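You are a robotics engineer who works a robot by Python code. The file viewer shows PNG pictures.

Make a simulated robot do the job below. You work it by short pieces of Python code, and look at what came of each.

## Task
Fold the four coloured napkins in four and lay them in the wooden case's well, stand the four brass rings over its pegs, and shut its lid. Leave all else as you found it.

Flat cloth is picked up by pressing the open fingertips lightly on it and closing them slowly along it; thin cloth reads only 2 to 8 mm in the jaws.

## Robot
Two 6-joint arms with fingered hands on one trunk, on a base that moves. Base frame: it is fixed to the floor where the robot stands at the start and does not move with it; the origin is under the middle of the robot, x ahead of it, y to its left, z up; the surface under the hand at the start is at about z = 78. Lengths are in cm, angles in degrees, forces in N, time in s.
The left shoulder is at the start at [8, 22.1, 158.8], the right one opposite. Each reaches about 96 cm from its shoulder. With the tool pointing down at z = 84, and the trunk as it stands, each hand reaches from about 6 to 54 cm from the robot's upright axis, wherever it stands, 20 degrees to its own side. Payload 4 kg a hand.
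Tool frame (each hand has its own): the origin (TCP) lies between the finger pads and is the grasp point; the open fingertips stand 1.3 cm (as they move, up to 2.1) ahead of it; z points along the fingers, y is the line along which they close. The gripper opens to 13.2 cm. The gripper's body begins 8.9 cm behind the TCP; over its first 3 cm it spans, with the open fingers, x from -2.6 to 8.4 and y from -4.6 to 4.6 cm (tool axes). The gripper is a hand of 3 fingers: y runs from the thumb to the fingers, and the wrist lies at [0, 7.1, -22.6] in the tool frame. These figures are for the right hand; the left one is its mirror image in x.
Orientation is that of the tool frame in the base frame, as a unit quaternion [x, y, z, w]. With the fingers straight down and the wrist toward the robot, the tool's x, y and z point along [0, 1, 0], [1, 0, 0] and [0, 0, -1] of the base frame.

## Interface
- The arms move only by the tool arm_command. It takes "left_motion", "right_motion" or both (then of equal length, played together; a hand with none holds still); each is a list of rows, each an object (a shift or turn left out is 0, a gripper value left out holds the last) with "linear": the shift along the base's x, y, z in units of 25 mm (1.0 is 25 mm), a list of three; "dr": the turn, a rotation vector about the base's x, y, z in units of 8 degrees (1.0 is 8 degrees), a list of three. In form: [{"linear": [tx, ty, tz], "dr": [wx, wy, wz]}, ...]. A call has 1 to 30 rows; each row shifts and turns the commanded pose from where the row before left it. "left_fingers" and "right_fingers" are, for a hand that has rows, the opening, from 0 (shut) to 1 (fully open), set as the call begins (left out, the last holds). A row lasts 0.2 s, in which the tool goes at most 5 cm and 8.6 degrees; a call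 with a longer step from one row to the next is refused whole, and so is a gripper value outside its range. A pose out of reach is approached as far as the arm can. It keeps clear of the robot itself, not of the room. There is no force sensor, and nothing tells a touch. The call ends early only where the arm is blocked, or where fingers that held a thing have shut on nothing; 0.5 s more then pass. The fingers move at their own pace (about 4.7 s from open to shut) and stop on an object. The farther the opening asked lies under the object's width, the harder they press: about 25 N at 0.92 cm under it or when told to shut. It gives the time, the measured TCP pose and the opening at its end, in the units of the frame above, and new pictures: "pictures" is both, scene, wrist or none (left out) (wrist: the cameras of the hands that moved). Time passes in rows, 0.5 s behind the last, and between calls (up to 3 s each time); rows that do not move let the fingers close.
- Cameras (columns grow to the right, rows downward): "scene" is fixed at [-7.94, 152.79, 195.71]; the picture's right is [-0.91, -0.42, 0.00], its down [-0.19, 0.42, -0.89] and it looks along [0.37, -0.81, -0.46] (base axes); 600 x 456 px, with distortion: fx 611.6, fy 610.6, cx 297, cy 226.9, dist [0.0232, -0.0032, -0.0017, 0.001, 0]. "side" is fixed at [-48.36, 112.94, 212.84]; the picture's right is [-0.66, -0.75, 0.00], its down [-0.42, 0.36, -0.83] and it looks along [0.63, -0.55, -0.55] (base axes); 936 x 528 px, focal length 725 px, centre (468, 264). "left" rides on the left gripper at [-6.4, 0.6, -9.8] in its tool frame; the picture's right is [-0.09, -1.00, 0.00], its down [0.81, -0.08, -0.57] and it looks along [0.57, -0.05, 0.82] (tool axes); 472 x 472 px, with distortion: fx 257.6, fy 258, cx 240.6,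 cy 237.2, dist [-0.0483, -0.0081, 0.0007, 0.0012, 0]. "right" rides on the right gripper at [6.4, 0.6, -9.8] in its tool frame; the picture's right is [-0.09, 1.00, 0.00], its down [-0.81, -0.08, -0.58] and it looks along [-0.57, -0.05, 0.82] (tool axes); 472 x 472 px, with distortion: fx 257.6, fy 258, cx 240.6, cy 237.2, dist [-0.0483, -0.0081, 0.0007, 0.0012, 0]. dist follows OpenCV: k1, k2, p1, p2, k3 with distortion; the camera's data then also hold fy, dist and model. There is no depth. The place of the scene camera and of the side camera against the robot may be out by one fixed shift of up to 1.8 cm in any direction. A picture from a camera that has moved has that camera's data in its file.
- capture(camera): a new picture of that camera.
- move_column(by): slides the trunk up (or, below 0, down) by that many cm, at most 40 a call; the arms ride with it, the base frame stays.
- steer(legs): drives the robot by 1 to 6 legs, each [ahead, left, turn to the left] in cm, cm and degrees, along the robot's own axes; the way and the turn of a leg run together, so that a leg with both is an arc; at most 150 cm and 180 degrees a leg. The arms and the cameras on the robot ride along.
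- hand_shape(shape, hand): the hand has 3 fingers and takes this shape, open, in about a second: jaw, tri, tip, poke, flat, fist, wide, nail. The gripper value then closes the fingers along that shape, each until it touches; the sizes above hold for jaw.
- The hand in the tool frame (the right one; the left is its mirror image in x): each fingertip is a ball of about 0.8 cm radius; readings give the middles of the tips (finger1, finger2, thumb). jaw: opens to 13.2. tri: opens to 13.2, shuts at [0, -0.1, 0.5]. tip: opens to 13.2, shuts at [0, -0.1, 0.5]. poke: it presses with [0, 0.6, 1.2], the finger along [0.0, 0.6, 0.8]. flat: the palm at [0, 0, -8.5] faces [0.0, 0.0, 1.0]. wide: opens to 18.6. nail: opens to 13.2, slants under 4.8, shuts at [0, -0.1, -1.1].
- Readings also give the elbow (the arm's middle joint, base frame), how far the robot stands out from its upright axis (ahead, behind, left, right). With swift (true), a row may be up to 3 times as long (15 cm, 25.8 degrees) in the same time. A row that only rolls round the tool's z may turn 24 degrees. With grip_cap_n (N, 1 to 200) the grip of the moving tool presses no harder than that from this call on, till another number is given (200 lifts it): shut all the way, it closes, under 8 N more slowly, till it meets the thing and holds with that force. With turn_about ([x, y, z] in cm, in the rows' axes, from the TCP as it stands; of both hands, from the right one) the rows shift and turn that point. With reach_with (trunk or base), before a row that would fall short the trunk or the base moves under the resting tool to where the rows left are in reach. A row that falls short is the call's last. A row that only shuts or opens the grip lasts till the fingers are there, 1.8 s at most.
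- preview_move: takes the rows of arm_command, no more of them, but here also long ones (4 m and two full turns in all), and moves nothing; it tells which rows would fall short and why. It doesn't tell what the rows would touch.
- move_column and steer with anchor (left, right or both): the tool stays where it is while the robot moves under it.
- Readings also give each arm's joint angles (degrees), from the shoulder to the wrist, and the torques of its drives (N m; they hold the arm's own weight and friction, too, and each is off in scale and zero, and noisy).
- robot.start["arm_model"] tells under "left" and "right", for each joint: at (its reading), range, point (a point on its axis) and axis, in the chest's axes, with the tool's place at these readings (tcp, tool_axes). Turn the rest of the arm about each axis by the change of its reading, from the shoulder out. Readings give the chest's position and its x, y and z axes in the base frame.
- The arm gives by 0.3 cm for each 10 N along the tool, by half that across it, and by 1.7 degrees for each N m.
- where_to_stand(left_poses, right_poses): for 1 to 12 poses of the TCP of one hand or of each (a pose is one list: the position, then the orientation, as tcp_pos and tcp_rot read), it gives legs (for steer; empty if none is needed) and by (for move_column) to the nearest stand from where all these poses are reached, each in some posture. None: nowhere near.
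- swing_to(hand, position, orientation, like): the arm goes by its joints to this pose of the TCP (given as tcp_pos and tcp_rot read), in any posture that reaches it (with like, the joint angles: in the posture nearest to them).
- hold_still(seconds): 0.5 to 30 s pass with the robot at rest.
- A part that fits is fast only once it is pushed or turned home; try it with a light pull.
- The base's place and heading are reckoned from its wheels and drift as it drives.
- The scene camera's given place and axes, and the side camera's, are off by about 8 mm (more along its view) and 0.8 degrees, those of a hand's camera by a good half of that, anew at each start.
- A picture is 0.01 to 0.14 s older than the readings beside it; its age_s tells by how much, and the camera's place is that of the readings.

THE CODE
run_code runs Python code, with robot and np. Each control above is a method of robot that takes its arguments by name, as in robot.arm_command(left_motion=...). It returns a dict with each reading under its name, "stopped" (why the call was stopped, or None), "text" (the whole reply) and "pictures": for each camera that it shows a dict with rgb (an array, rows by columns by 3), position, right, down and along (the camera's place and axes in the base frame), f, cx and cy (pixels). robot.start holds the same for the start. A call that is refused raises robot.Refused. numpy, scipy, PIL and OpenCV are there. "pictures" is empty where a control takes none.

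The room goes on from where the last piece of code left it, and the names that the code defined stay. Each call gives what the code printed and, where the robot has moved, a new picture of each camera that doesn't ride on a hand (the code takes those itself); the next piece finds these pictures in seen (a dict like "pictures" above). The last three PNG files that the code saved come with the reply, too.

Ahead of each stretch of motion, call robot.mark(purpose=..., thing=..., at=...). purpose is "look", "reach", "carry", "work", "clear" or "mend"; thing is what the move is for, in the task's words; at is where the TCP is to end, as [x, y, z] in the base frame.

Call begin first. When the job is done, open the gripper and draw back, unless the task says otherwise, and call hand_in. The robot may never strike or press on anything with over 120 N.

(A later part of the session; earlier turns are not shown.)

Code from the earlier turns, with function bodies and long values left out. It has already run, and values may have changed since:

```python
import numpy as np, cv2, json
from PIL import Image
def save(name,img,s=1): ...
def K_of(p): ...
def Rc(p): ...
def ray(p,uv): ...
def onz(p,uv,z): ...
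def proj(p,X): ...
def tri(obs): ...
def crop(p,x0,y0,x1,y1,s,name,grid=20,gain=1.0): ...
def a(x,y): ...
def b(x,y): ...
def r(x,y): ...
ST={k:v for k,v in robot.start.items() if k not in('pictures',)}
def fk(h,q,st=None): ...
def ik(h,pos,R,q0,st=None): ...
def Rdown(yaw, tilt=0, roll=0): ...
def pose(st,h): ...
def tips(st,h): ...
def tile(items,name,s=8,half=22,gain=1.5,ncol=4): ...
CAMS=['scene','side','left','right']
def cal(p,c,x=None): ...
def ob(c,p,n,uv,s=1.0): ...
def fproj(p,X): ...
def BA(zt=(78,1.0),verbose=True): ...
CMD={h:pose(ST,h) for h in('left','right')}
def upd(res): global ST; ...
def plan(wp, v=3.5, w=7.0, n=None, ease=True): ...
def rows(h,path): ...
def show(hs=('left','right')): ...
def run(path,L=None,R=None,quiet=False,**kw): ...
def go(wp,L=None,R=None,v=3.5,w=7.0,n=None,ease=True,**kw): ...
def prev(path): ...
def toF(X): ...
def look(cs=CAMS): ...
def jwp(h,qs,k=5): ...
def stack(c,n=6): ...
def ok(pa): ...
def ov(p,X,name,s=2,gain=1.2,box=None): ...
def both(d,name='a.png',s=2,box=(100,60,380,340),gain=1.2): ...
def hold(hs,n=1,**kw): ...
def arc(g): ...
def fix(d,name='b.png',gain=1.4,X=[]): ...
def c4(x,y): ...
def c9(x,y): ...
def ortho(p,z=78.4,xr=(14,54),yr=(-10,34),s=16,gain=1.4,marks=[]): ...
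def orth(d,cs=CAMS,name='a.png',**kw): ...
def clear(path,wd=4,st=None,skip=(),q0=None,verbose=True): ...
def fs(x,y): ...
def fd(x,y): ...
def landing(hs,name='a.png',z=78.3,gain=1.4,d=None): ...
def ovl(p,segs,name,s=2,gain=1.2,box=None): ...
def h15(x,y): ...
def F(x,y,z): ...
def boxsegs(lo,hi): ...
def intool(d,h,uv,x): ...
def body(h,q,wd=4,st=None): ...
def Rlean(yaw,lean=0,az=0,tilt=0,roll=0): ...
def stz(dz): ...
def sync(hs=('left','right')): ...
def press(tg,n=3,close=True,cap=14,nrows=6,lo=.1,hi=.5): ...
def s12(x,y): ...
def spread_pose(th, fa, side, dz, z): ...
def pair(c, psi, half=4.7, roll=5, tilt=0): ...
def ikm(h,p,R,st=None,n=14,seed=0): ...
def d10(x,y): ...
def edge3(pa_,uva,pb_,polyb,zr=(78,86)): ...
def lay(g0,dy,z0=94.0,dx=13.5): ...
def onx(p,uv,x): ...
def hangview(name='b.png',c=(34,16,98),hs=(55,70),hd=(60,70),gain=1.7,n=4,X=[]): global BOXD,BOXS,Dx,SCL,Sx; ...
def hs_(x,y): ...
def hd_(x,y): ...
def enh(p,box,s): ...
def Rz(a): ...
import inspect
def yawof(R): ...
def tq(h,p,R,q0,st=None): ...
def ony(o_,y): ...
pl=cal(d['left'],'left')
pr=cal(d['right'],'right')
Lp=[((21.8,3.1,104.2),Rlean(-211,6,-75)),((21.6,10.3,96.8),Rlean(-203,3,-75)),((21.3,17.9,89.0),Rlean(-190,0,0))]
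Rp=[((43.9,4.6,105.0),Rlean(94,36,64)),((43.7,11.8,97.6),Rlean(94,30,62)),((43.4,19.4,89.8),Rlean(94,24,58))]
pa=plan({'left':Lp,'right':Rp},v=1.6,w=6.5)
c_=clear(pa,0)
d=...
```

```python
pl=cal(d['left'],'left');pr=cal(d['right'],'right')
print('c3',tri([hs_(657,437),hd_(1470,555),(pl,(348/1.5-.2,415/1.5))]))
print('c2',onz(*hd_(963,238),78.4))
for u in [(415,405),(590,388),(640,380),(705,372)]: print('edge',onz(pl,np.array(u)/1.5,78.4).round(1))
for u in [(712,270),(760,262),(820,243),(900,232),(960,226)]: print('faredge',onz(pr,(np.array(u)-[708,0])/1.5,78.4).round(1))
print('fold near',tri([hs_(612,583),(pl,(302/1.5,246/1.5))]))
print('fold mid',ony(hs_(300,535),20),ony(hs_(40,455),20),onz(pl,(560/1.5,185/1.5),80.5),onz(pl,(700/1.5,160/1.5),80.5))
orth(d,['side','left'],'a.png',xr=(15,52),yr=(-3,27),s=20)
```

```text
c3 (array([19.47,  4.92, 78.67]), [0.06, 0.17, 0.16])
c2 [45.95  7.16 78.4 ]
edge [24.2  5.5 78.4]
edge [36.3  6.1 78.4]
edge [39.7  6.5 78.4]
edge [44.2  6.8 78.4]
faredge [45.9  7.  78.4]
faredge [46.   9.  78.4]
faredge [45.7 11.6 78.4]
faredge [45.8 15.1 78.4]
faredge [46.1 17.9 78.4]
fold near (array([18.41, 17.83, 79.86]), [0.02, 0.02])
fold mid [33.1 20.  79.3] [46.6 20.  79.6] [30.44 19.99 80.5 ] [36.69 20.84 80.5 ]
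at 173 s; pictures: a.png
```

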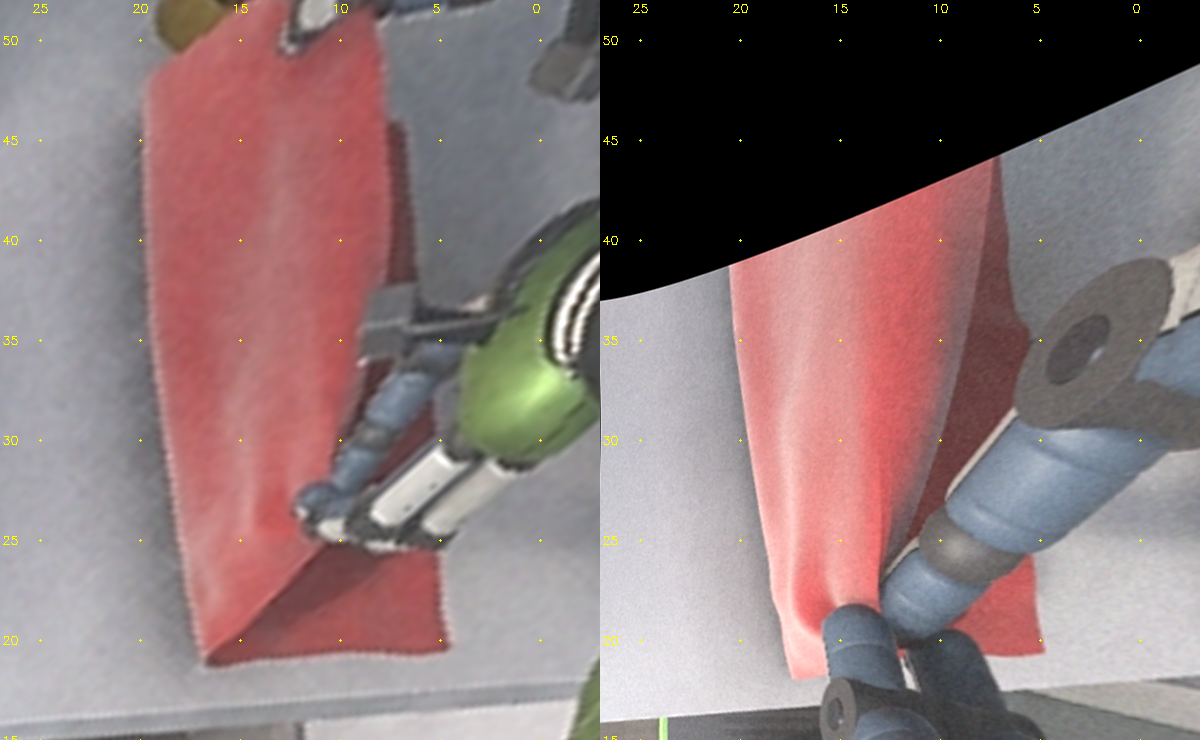

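```python
Lp=[((21.4,13.4,85.7),Rlean(-200,2,-150)),((21.5,9.5,80.5),Rlean(-210,4,-170))]
Rp=[((43.5,14.3,86.0),Rlean(94,25,62)),((43.7,9.6,80.6),Rlean(94,26,66))]
pa=plan({'left':Lp,'right':Rp},v=1.5,w=6.5)
c_=clear(pa,0)
if c_>1.2 and ok(pa):
    robot.mark(purpose='work',thing='red napkin',at=[43.7,9.6,80.6])
    run(pa)
    d=look();hangview('b.png',c=(33,12,82),hs=(60,55),hd=(65,55))
    Image.fromarray(np.hstack([ov(d['left'],[],None,1.5,1.4),ov(d['right'],[],None,1.5,1.4)])).save('a.png')
    orth(d,['side','left','right'],'c.png',xr=(15,52),yr=(-3,27),s=14)
```

```text
left 11 rows ikerr 0.0 qend [ -44.  -31.    0.   94.  -14.  -27. -154.] maxdq 3.0 {}
right 11 rows ikerr 0.0 qend [-43.  14.   0.  52. -21. -70. -39.] maxdq 2.0 {}
between arms (7.3, 'tb', 'cam', 0)
left pos [21.62  9.43 80.51] err [ 0.12 -0.07  0.01] rot err [0.1  0.08 0.31] w 0.0 q [-45.2, -31.2, 0.0, 94.5, -15.9, -28.0, -151.9] tq [0.91, -2.29, 0.61, 6.94, -0.14, 0.53, 0.21]
right pos [43.7   9.51 80.55] err [ 0.   -0.09 -0.05] rot err [ 0.22 -0.4   0.06] w 0.0 q [-43.3, 13.1, 0.0, 53.6, -21.7, -70.4, -38.4] tq [1.59, 9.17, -0.47, 7.51, -0.28, 0.2, 0.1]
t 176.0 stopped None chest [0.16, 0.12, 156.22]
pic set 46
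at 176 s; pictures: scene, side, b.png, a.png, c.png
```

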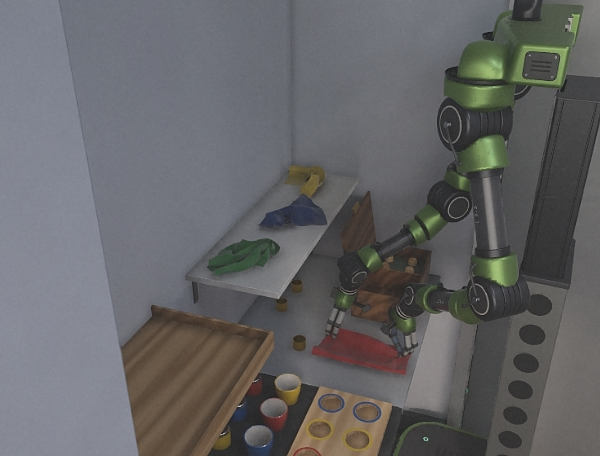

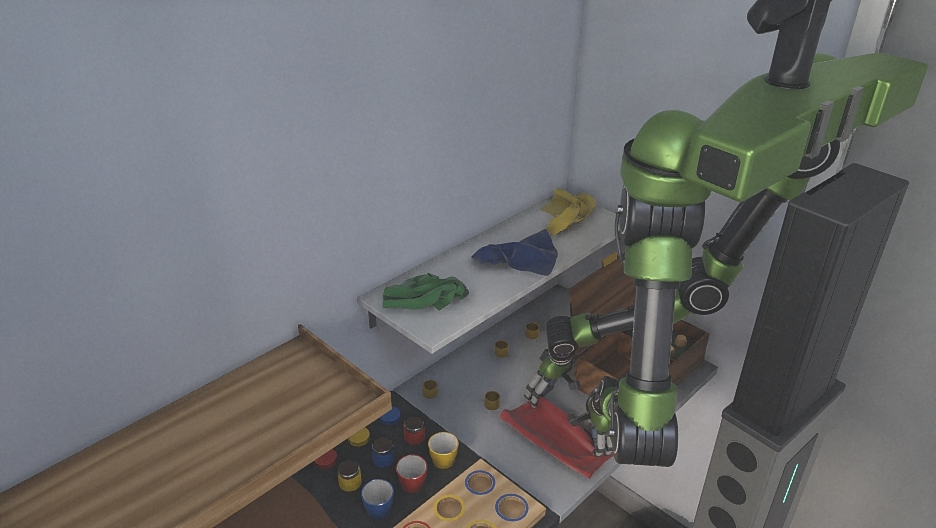

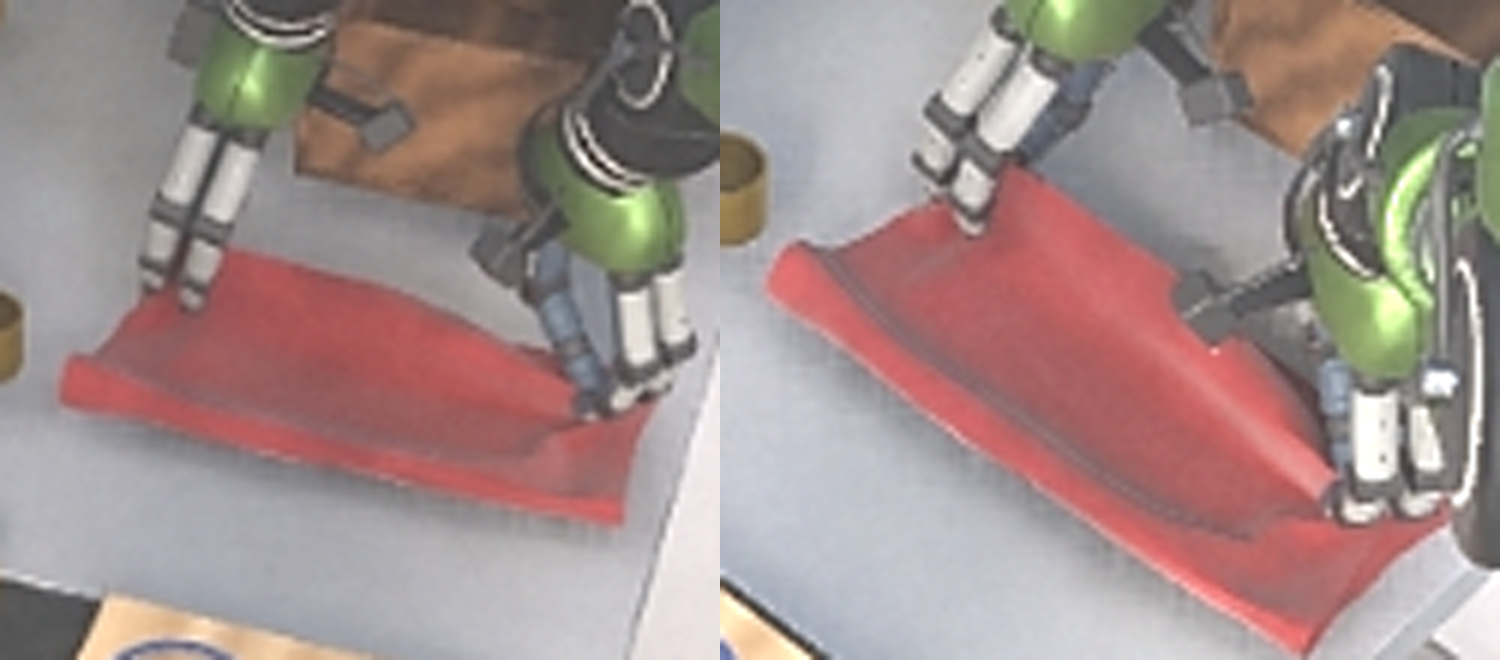

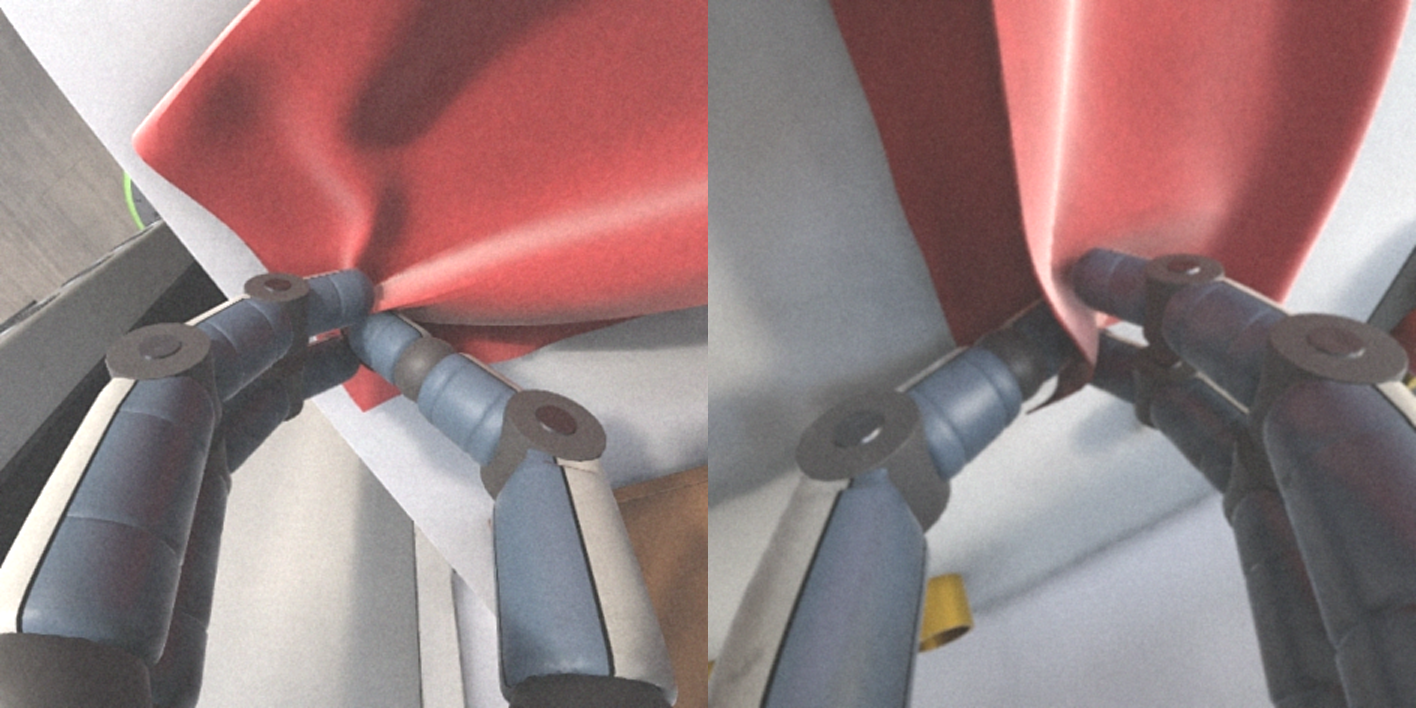

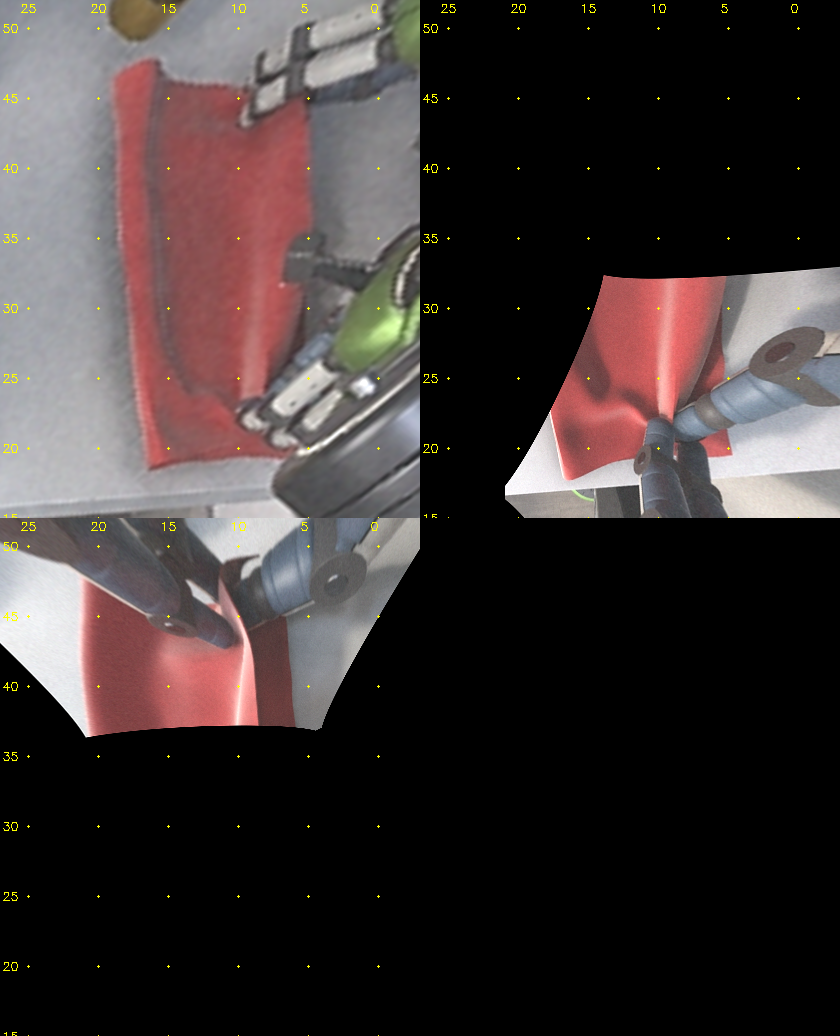

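```python
PP=pair((32.7,12.0,88.5),184.8,4.2,6,0)
pL,RL=CMD['left'];pR_,RR=CMD['right']
Lp=[(pL+[-.2,-1.0,0.9],RL),(pL+[0,-1.5,4.5],RL),((27,13,88),Rlean(-192,4,-90)),PP['left']]
Rp=[(pR_+[.1,-2.2,0.5],RR),(pR_+[0,-3.6,4.0],RR),((39,6,88),Rlean(140,15,70)),PP['right']]
pa=plan({'left':Lp,'right':Rp},v=2.0,w=7.5)
c_=clear(pa,4)
if c_>1.0 and ok(pa):
    robot.mark(purpose='clear',thing='red napkin',at=[float(x) for x in PP['right'][0]])
    hold(['left','right'],4,L=3.6,R=3.6)
    run(pa)
    d=look();hangview('b.png',c=(33,12,82),hs=(60,55),hd=(65,55))
    orth(d,CAMS,'c.png',xr=(15,52),yr=(-3,27),s=16)
```

```text
left 19 rows ikerr 0.0 qend [ -13.  -29.    0.  107.  -11.  -39. -153.] maxdq 5.0 {}
right 19 rows ikerr 0.0 qend [ -56.   -7.    0.   91.  -33.  -57. -115.] maxdq 6.0 {'lid_lo': (0.7, 'flange', 3), 'lid_hi': (1.4, 'flange', 4), 'wallL': (2.4, 'tb', 3), 'wallF': (2.4, 'tb', 3)}
between arms (2.1, 'flange', 'flange', 18)
at 176 s; pictures: none, as the robot has not moved
```

```python
Rp=[(pR_+[-.1,-2.2,0.5],Rlean(94,22,58)),(pR_+[-.6,-3.4,4.0],Rlean(98,18,48)),((39,6,88),Rlean(140,12,60)),PP['right']]
pa=plan({'left':Lp,'right':Rp},v=2.0,w=7.5)
c_=clear(pa,4)
if c_>1.0 and ok(pa):
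    robot.mark(purpose='clear',thing='red napkin',at=[float(x) for x in PP['right'][0]])
    hold(['left','right'],4,L=3.6,R=3.6)
    run(pa)
    d=look();hangview('b.png',c=(33,12,82),hs=(60,55),hd=(65,55))
    orth(d,CAMS,'c.png',xr=(15,52),yr=(-3,27),s=16)
```

```text
left 18 rows ikerr 0.0 qend [ -13.  -29.    0.  107.  -11.  -39. -153.] maxdq 5.0 {}
right 18 rows ikerr 0.0 qend [ -56.   -7.    0.   91.  -33.  -57. -115.] maxdq 6.0 {'lid_lo': (3.0, 'flange', 2), 'wallL': (3.4, 'tb', 3), 'wallF': (3.4, 'tb', 3), 'lid_hi': (3.8, 'flange', 3)}
between arms (2.1, 'flange', 'flange', 17)
left pos [21.61  9.43 80.52] err [ 0.11 -0.07  0.02] rot err [0.1  0.08 0.31] w 3.67 q [-45.2, -31.2, 0.0, 94.5, -15.9, -28.0, -151.9] tq [0.66, -2.39, 0.46, 7.34, -0.28, 0.48, 0.22]
right pos [43.71  9.51 80.58] err [ 0.01 -0.09 -0.02] rot err [ 0.56 -0.14  0.02] w 3.67 q [-43.0, 13.0, 0.0, 53.8, -21.2, -70.2, -38.8] tq [0.93, 8.43, -0.6, 7.41, -0.11, 0.0, 0.04]
t 177.6 stopped None chest [0.16, 0.13, 156.22]
left pos [32.4  16.09 88.48] err [ 0.05 -0.1  -0.02] rot err [0.24 0.03 0.15] w 3.67 q [-14.3, -29.3, 0.0, 107.5, -12.8, -39.2, -151.5] tq [0.37, -1.47, 0.5, 8.39, -0.31, 0.65, 0.26]
right pos [33.06  7.72 88.48] err [ 0.01 -0.09 -0.02] rot err [0.31 0.39 0.33] w 3.67 q [-55.6, -7.6, 0.0, 91.2, -31.8, -56.5, -115.8] tq [0.66, 4.38, -0.63, 8.88, -0.35, 0.3, -0.02]
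t 181.8 stopped None chest [0.11, 0.07, 156.22]
pic set 47
at 182 s; pictures: scene, side, b.png, c.png
```

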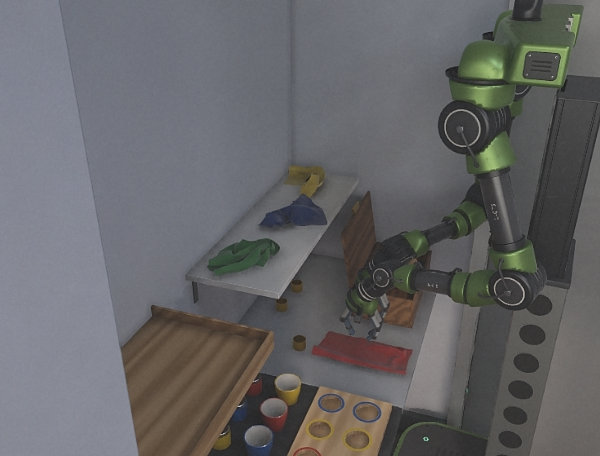

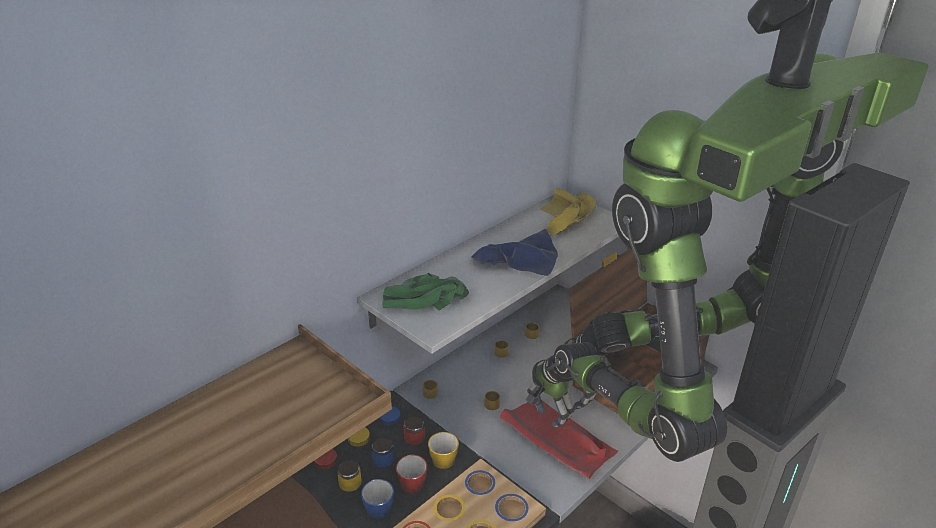

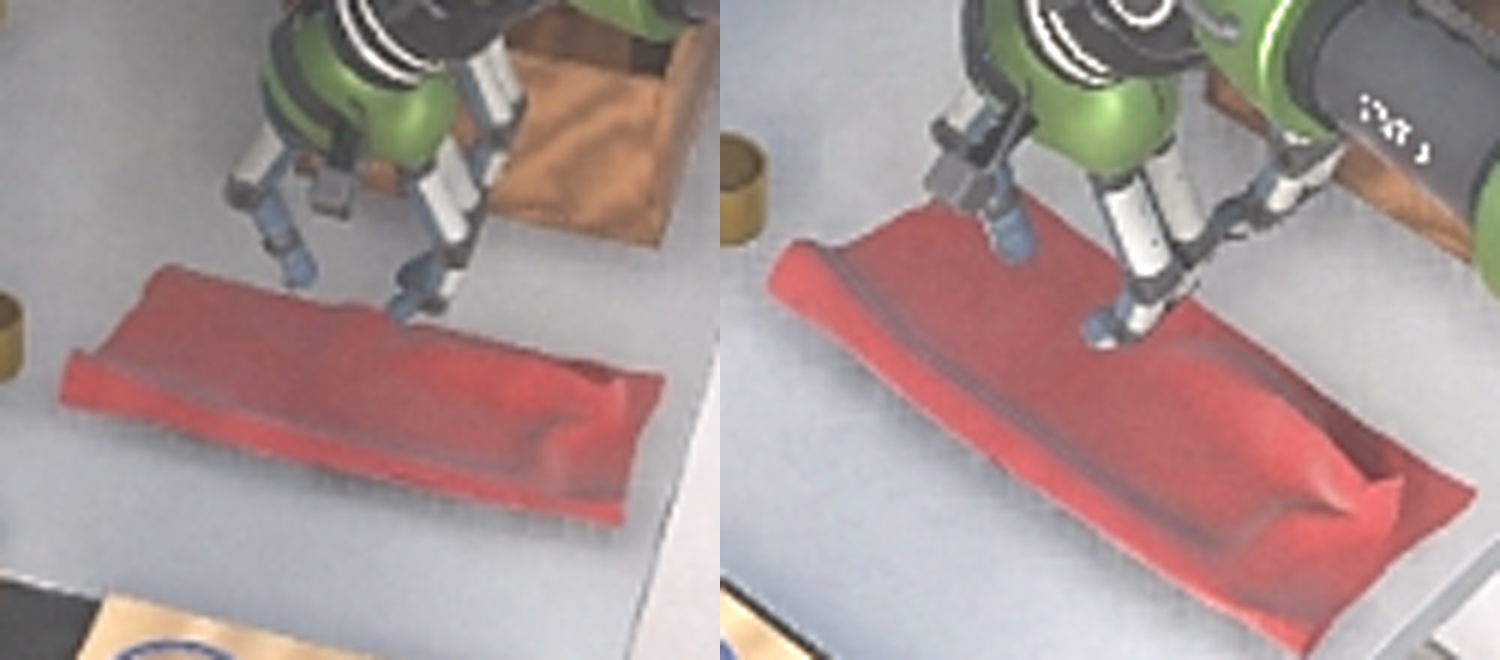

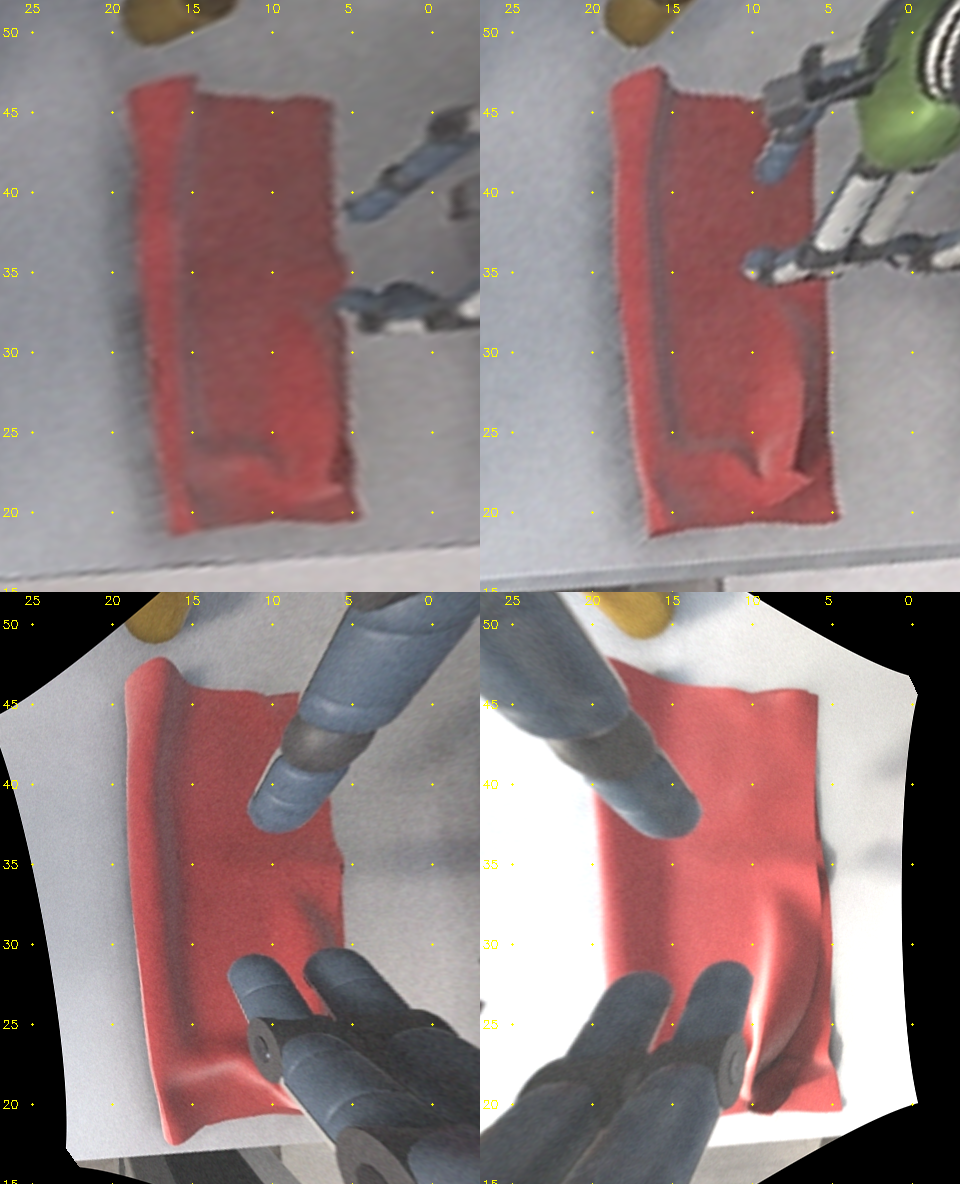

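```python
Image.fromarray(np.hstack([ov(d['left'],[],None,1.5,1.4),ov(d['right'],[],None,1.5,1.15)])).save('a.png')
```

```text
at 182 s; pictures: a.png
```

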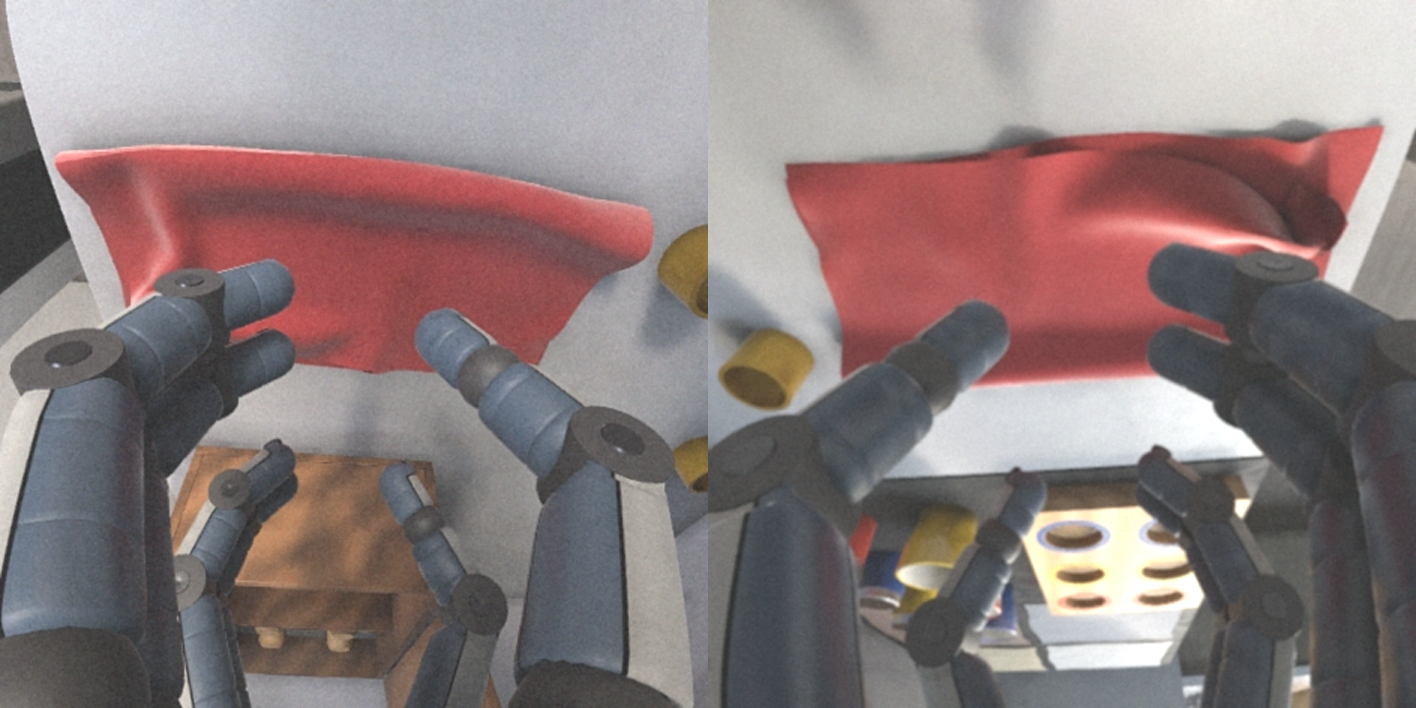

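```python
def pairw(c,half,roll,tilt=0,psi=184,dR=0,dL=0):
    P=pair(c,psi,half,roll,tilt)
    return {'left':(P['left'][0],Rz(dL)@P['left'][1]),'right':(P['right'][0],Rz(dR)@P['right'][1])}
def seq(L): return {h:[x[h] for x in L] for h in L[0]}
HF=3.95;RO=7
c0_=np.array([32.45,11.9,0])
S=[pairw(c0_+[0,0,81],HF,RO,0,184.8),pairw(c0_+[0,0,79.4],HF,RO,0,184.8),pairw(c0_+[0,-.5,93],HF,RO,0,184.8),pairw((33,6,103),HF,RO,-10),pairw(F(35,-8,103.5),HF,RO,-15,dR=-4),
   pairw(F(37,-17,101),HF,RO,-20,dR=-9),pairw(F(39,-17,93),HF,RO,-20,dR=-9),pairw(F(34.5,-17,88),HF,RO,-10,dR=-9),pairw(F(30,-17,83.3),HF,RO,0,dR=-9)]
pa=plan(seq(S),v=3,w=7)
print(clear(pa,0))
qs={h:ST[h+'_joint angles'] for h in pa}
for s_ in S:
    for h in s_:
        qs[h],e=ik(h,*s_[h],qs[h])
    print(qs['left'].round(0),qs['right'].round(0),round(e,2))
```

```text
left 30 rows ikerr 0.0 qend [-63.  -2.   0.  76. -41. -58. -93.] maxdq 7.0 {'lid_hi': (1.8, 'tb', 23), 'lid_lo': (0.1, 'tb', 23), 'wallF': (2.1, 'th', 24), 'wallL': (1.9, 'cam', 29), 'wallN': (1.6, 'fb', 29)}
right 30 rows ikerr 0.0 qend [  -4.  -28.    0.   97.   -1.  -29. -167.] maxdq 10.0 {'wallL': (3.1, 'cam', 3), 'lid_hi': (1.9, 'tb', 23), 'lid_lo': (0.2, 'tb', 23), 'wallF': (2.1, 'th', 24), 'div': (2.9, 'tb', 29), 'wallN': (1.6, 'f1', 29)}
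between arms (0.7, 'wrist', 'wrist', 21)
0.08389029915003188
[ -13.  -25.    0.   91.  -14.  -27. -149.] [ -56.   -4.    0.   74.  -39.  -45. -105.] 0.0
[ -13.  -24.    0.   87.  -16.  -24. -147.] [ -56.   -2.    0.   69.  -41.  -43. -102.] 0.0
[ -15.  -31.    0.  116.  -10.  -45. -153.] [ -55.   -9.    0.  100.  -30.  -62. -120.] 0.0
[ -36.  -33.    0.  131.  -30.  -57. -131.] [ -55.  -19.    0.  123.  -35.  -67. -124.] 0.0
[ -56.  -18.    0.  121.  -45.  -70. -115.] [ -33.  -31.    0.  129.  -29.  -50. -136.] 0.0
[ -63.   -6.    0.  104.  -54.  -70. -105.] [  -8.  -34.    0.  125.  -12.  -31. -158.] 0.0
[-60.  -3.   0.  88. -59. -60. -94.] [  -8.  -29.    0.  108.  -17.  -20. -153.] 0.0
[-62.  -3.   0.  83. -50. -60. -94.] [  -6.  -29.    0.  104.   -8.  -24. -161.] 0.0
[-63.  -2.   0.  76. -41. -58. -93.] [  -4.  -28.    0.   97.   -1.  -29. -167.] 0.0
at 182 s; pictures: none, as the robot has not moved
```

```python
RO=7
robot.mark(purpose='reach',thing='red napkin',at=[32.8,8.0,79.4])
P1=pairw(c0_+[0,0,81.2],HF,RO,0,184.8)
pa=plan(seq([P1]),v=2.5)
if clear(pa,3.6)>1 and ok(pa):
    run(pa)
    P2=pairw(c0_+[0,0,79.45],HF,RO,0,184.8)
    press(P2,n=3,close=False)
    d=look(['left','right']);both(d)
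```

```text
left 4 rows ikerr 0.0 qend [ -13.  -25.    0.   92.  -14.  -27. -149.] maxdq 5.0 {}
right 4 rows ikerr 0.0 qend [ -56.   -4.    0.   74.  -38.  -45. -105.] maxdq 6.0 {'wallL': (3.3, 'cam', 3)}
between arms (2.1, 'flange', 'flange', 3)
left pos [32.17 15.75 81.15] err [ 0.05 -0.09 -0.05] rot err [0.16 0.48 0.21] w 3.67 q [-14.2, -25.0, 0.0, 91.7, -15.4, -28.0, -147.2] tq [1.08, 0.05, 0.79, 7.46, -0.16, 0.57, 0.24]
right pos [32.7   7.88 81.13] err [-0.08 -0.08 -0.07] rot err [0.21 0.43 0.26] w 3.67 q [-55.8, -4.2, 0.0, 74.8, -37.7, -45.2, -105.5] tq [0.65, 5.61, -0.59, 7.75, -0.33, 0.17, 0.09]
t 183.9 stopped None chest [0.12, 0.07, 156.22]
left pos [32.14 15.81 79.61] err [ 0.02 -0.03  0.16] rot err [0.25 0.4  0.21] w 3.67 q [-14.1, -23.7, 0.0, 87.9, -16.5, -25.6, -146.1] tq [0.05, -0.17, 0.76, 6.35, -0.21, 0.52, 0.33]
right pos [32.68  7.9  79.6 ] err [-0.1  -0.06  0.15] rot err [0.12 0.51 0.27] w 3.71 q [-55.7, -2.8, 0.0, 70.4, -39.4, -42.8, -103.0] tq [1.3, 4.59, -0.67, 5.44, -0.08, 0.23, -0.05]
t 184.9 stopped None chest [0.01, 0.04, 156.24]
give {'left': 0.1554227327146623, 'right': 0.15561122383410544}
pic set 48
at 185 s; pictures: scene, side, a.png
```

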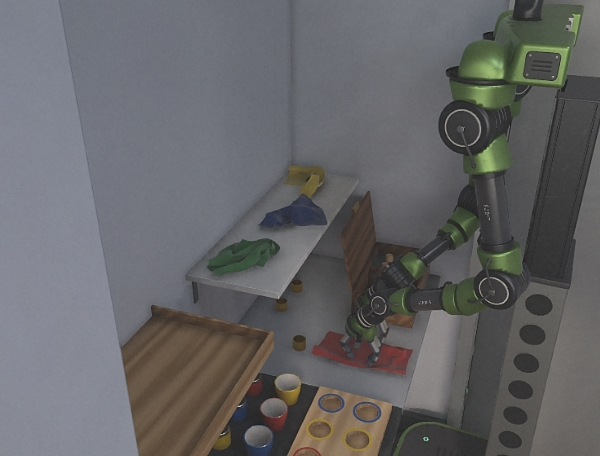

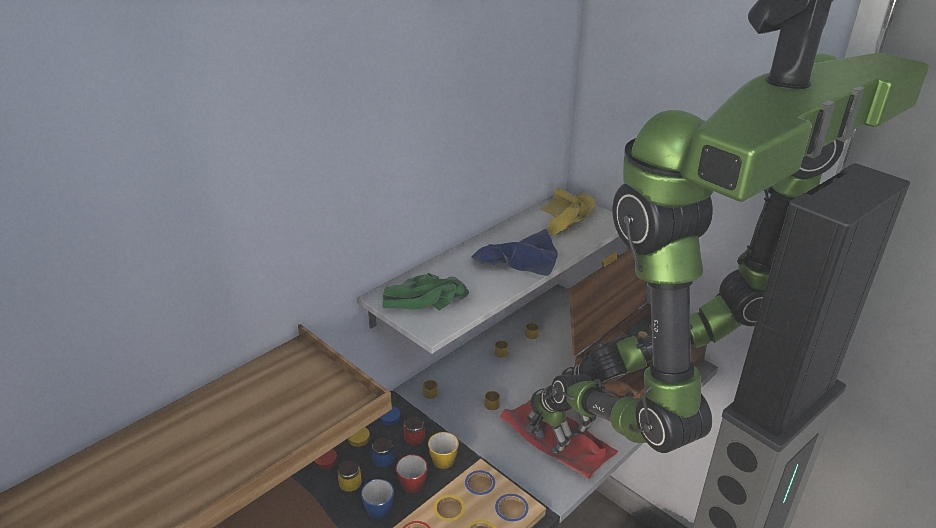

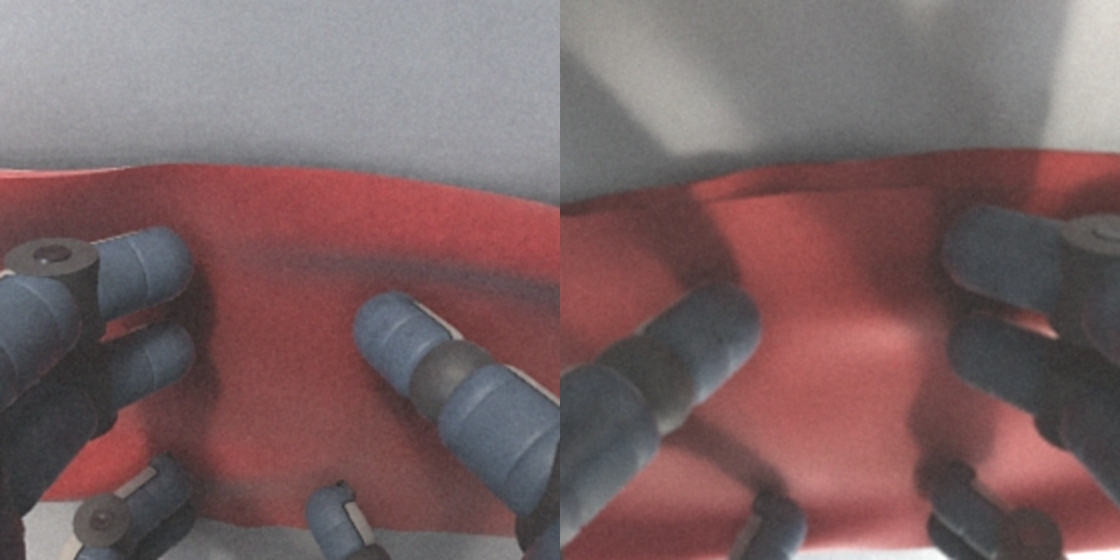

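```python
robot.mark(purpose='work',thing='red napkin',at=[33,8,97])
P2=pairw(c0_+[0,0,79.22],HF,RO,0,184.8)
if press(P2,n=1,hi=.6):
    d=look(['left','right']);both(d,'c.png')
    g=[ST[h+'_fingertips'] for h in('left','right')]
    if all(min(x[0][1],x[1][1])-x[2][1]>.95 for x in g):
        pa=plan(seq([pairw(c0_+[0,0,86],HF,RO,0,184.8),pairw(c0_+[0.3,-1.5,97],HF,RO,-4,184.5)]),v=2.0)
        if clear(pa,0)>1 and ok(pa):
            run(pa);d=look();hangview('b.png',c=(33,10,90),hs=(50,55),hd=(55,55))
            Image.fromarray(np.hstack([ov(d['left'],[],None,1.5,1.4),ov(d['right'],[],None,1.5,1.3)])).save('a.png')
```

```text
left pos [32.12 15.78 79.59] err [ 0.   -0.06  0.37] rot err [0.4  0.57 0.2 ] w 3.67 q [-14.2, -23.6, 0.0, 87.8, -16.7, -25.8, -145.9] tq [0.32, -0.75, 0.6, 5.0, -0.09, 0.35, 0.35]
right pos [32.68  7.92 79.54] err [-0.1  -0.04  0.32] rot err [0.2  0.59 0.27] w 3.74 q [-55.6, -2.6, 0.0, 70.1, -39.2, -42.7, -103.3] tq [1.27, 3.0, -0.59, 4.28, 0.07, 0.12, 0.02]
t 185.7 stopped None chest [-0.08, 0.02, 156.24]
give {'left': 0.3604181219218975, 'right': 0.321915231003853}
left pos [32.28 15.67 79.57] err [ 0.16 -0.17  0.35] rot err [0.09 0.22 0.06] w 0.0 q [-14.2, -23.6, 0.0, 87.7, -16.7, -25.3, -145.7] tq [1.0, -2.04, 0.73, 4.15, -0.59, -0.28, -0.01]
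right pos [32.78  8.03 79.43] err [-0.    0.07  0.21] rot err [0.45 0.36 0.26] w 0.32 q [-55.7, -2.6, 0.0, 69.8, -39.9, -42.3, -102.3] tq [1.49, 3.38, -0.47, 4.96, -0.29, -0.32, -0.29]
t 189.1 stopped None chest [0.01, 0.02, 156.22]
left [[-1.21, 0.89, 0.4], [1.15, 0.6, 0.68], [-0.01, -0.78, 0.38]]
right [[1.18, 1.58, 0.29], [-1.2, 0.65, 0.6], [-0.05, -0.42, 0.23]]
pic set 49
left 11 rows ikerr 0.0 qend [ -19.  -33.    0.  123.  -15.  -47. -148.] maxdq 4.0 {}
right 11 rows ikerr 0.0 qend [ -56.  -12.    0.  108.  -32.  -65. -120.] maxdq 5.0 {'wallL': (3.1, 'cam', 0)}
between arms (2.1, 'flange', 'flange', 10)
left pos [32.5  14.24 97.03] err [ 0.06 -0.1   0.03] rot err [0.17 0.24 0.29] w 0.0 q [-20.7, -33.3, 0.0, 123.2, -16.8, -48.4, -145.7] tq [1.02, -2.05, 0.58, 8.65, -0.95, 0.22, 0.03]
right pos [32.98  6.4  96.96] err [-0.08 -0.06 -0.04] rot err [0.11 0.61 0.5 ] w 0.22 q [-56.0, -12.4, 0.0, 108.9, -31.5, -65.1, -121.2] tq [1.47, 2.97, -0.46, 8.86, -0.64, -0.2, -0.35]
t 191.8 stopped None chest [0.09, 0.06, 156.22]
pic set 50
at 193 s; pictures: scene, side, c.png, b.png, a.png
```

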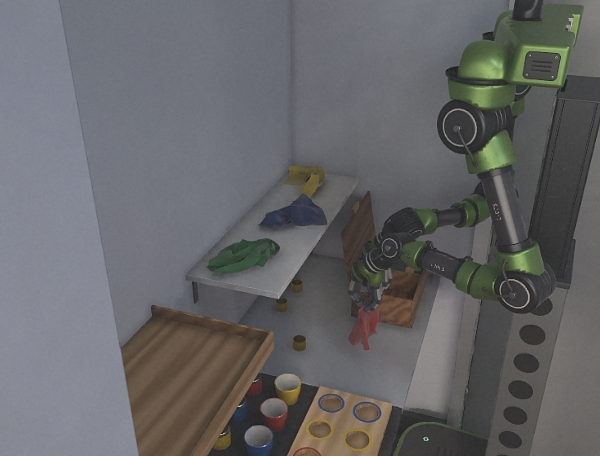

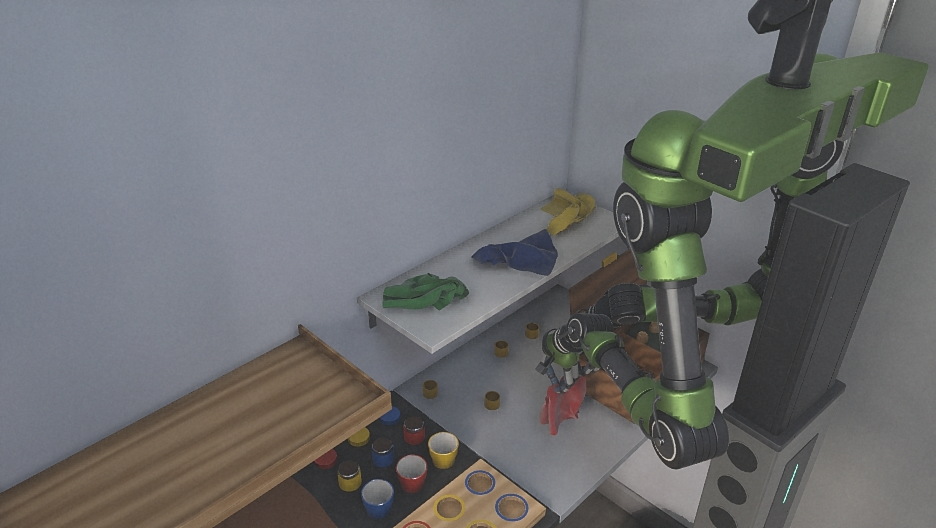

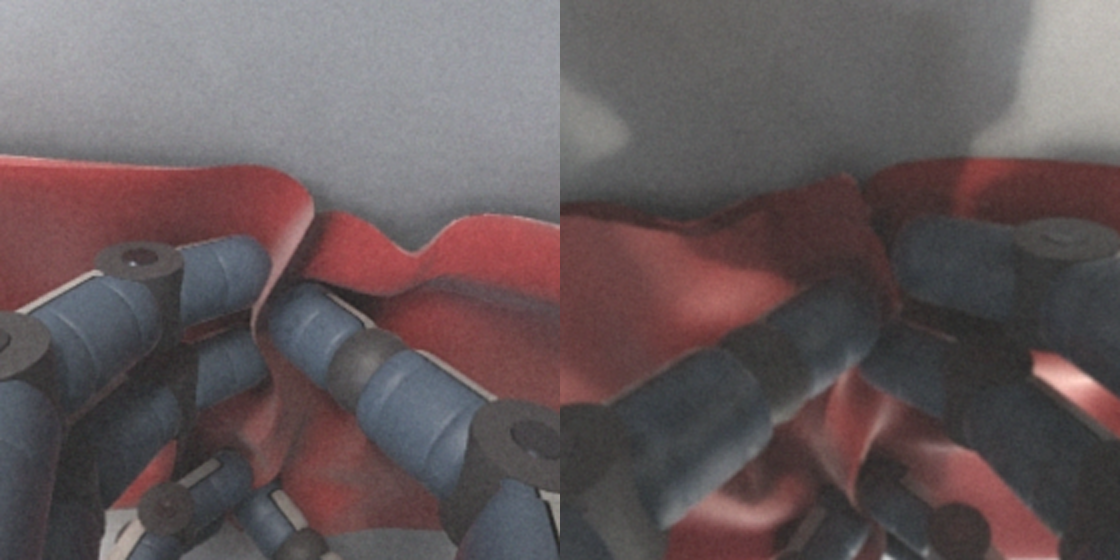

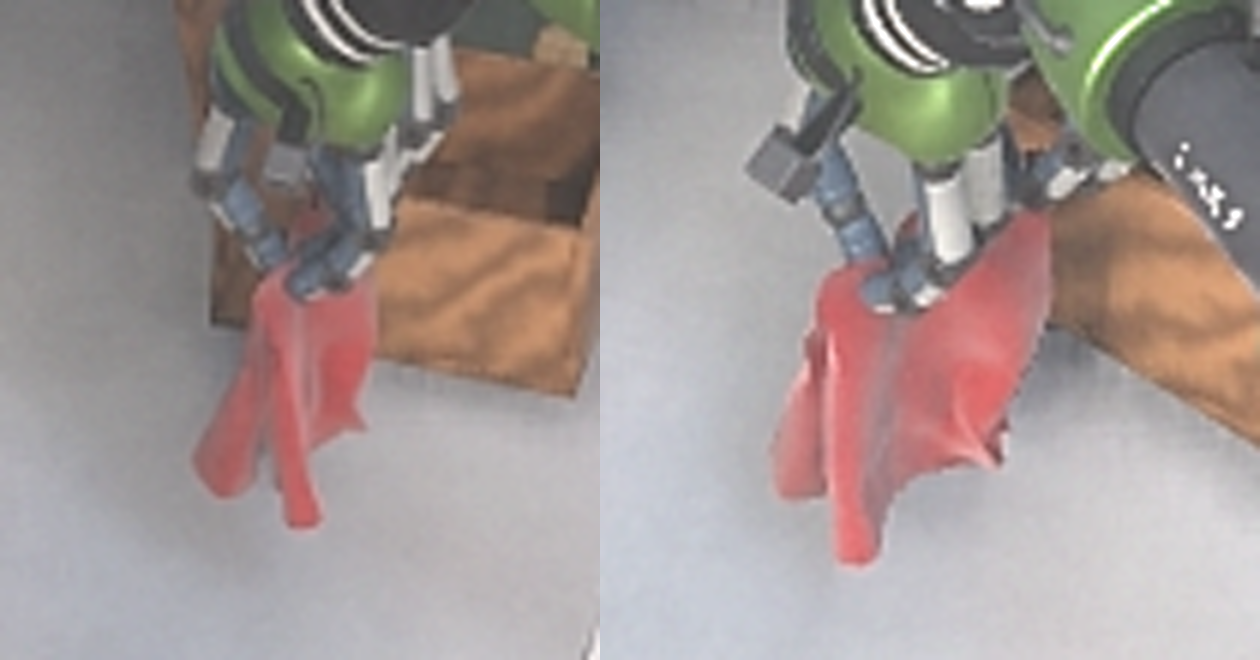

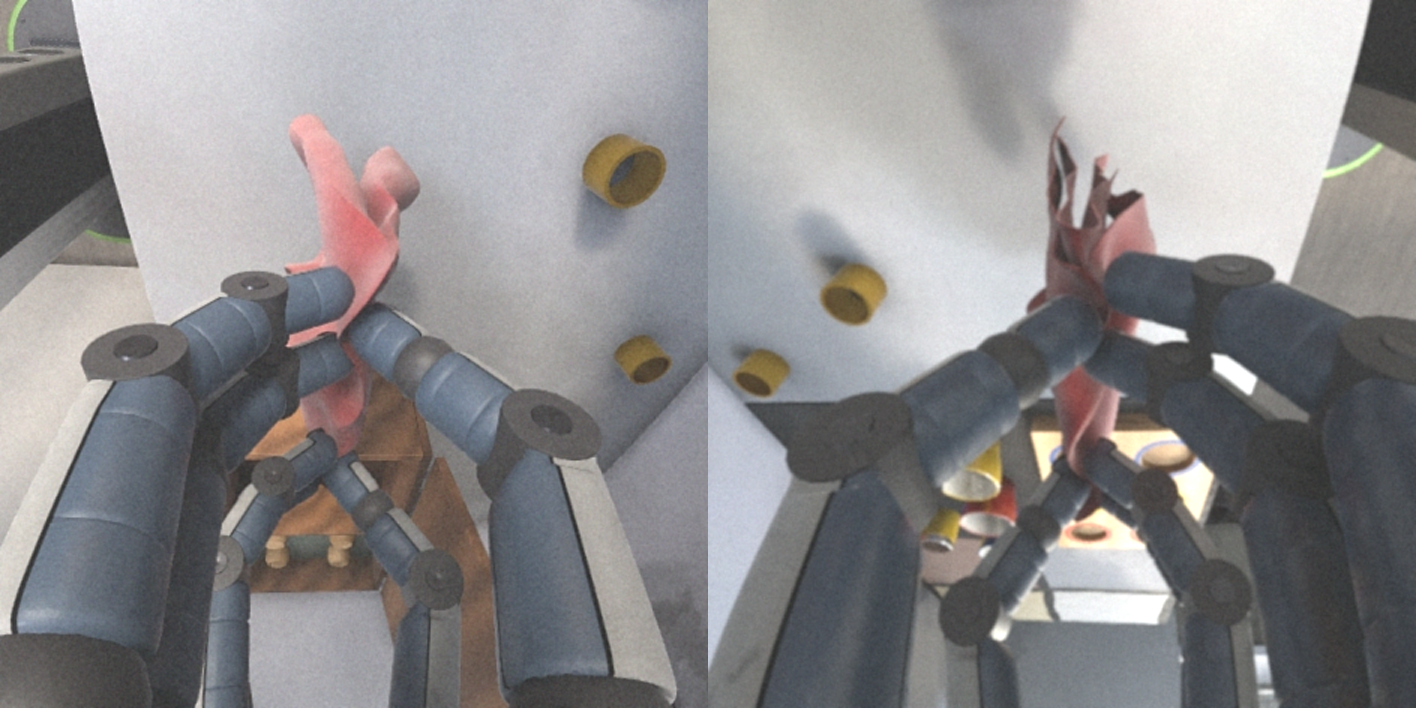

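```python
pl=cal(d['left'],'left');pr=cal(d['right'],'right')
print('near roll bottom',tri([hs_(303,525),hd_(857,563),(pl,(307/1.5,122/1.5))]))
print('far roll bottom',tri([hs_(222,495),hd_(798,497),(pl,(392/1.5,160/1.5))]))
print('c0',tri([hs_(366,430),hd_(1000,466),(pl,(287/1.5,268/1.5))]),tri([hs_(366,430),hd_(1000,466),(pr,((1143-708)/1.5,193/1.5))]))
for u in [(1063,118),(1105,156),(1143,193)]:
    print(u,[onz(pr,((u[0]-708)/1.5,u[1]/1.5),z).round(1) for z in (83.5,85,87)])
Image.fromarray(enh(pr,(190,60,330,260),5)).save('a.png')
```

```text
near roll bottom (array([30.03, 17.11, 84.16]), [0.18, 0.22, 0.11])
far roll bottom (array([34.61, 15.79, 83.46]), [0.15, 0.31, 0.21])
c0 (array([29.6 ,  8.98, 84.37]), [0.1, 0.12, 0.07]) (array([30.02,  7.78, 83.31]), [0.03, 0.3, 0.28])
(1063, 118) [array([34.1,  4. , 83.5]), array([34. ,  3.7, 85. ]), array([33.9,  3.3, 87. ])]
(1105, 156) [array([32. ,  5.7, 83.5]), array([32. ,  5.3, 85. ]), array([32.1,  4.8, 87. ])]
(1143, 193) [array([29.8,  7.5, 83.5]), array([30.,  7., 85.]), array([30.3,  6.3, 87. ])]
at 193 s; pictures: a.png
```

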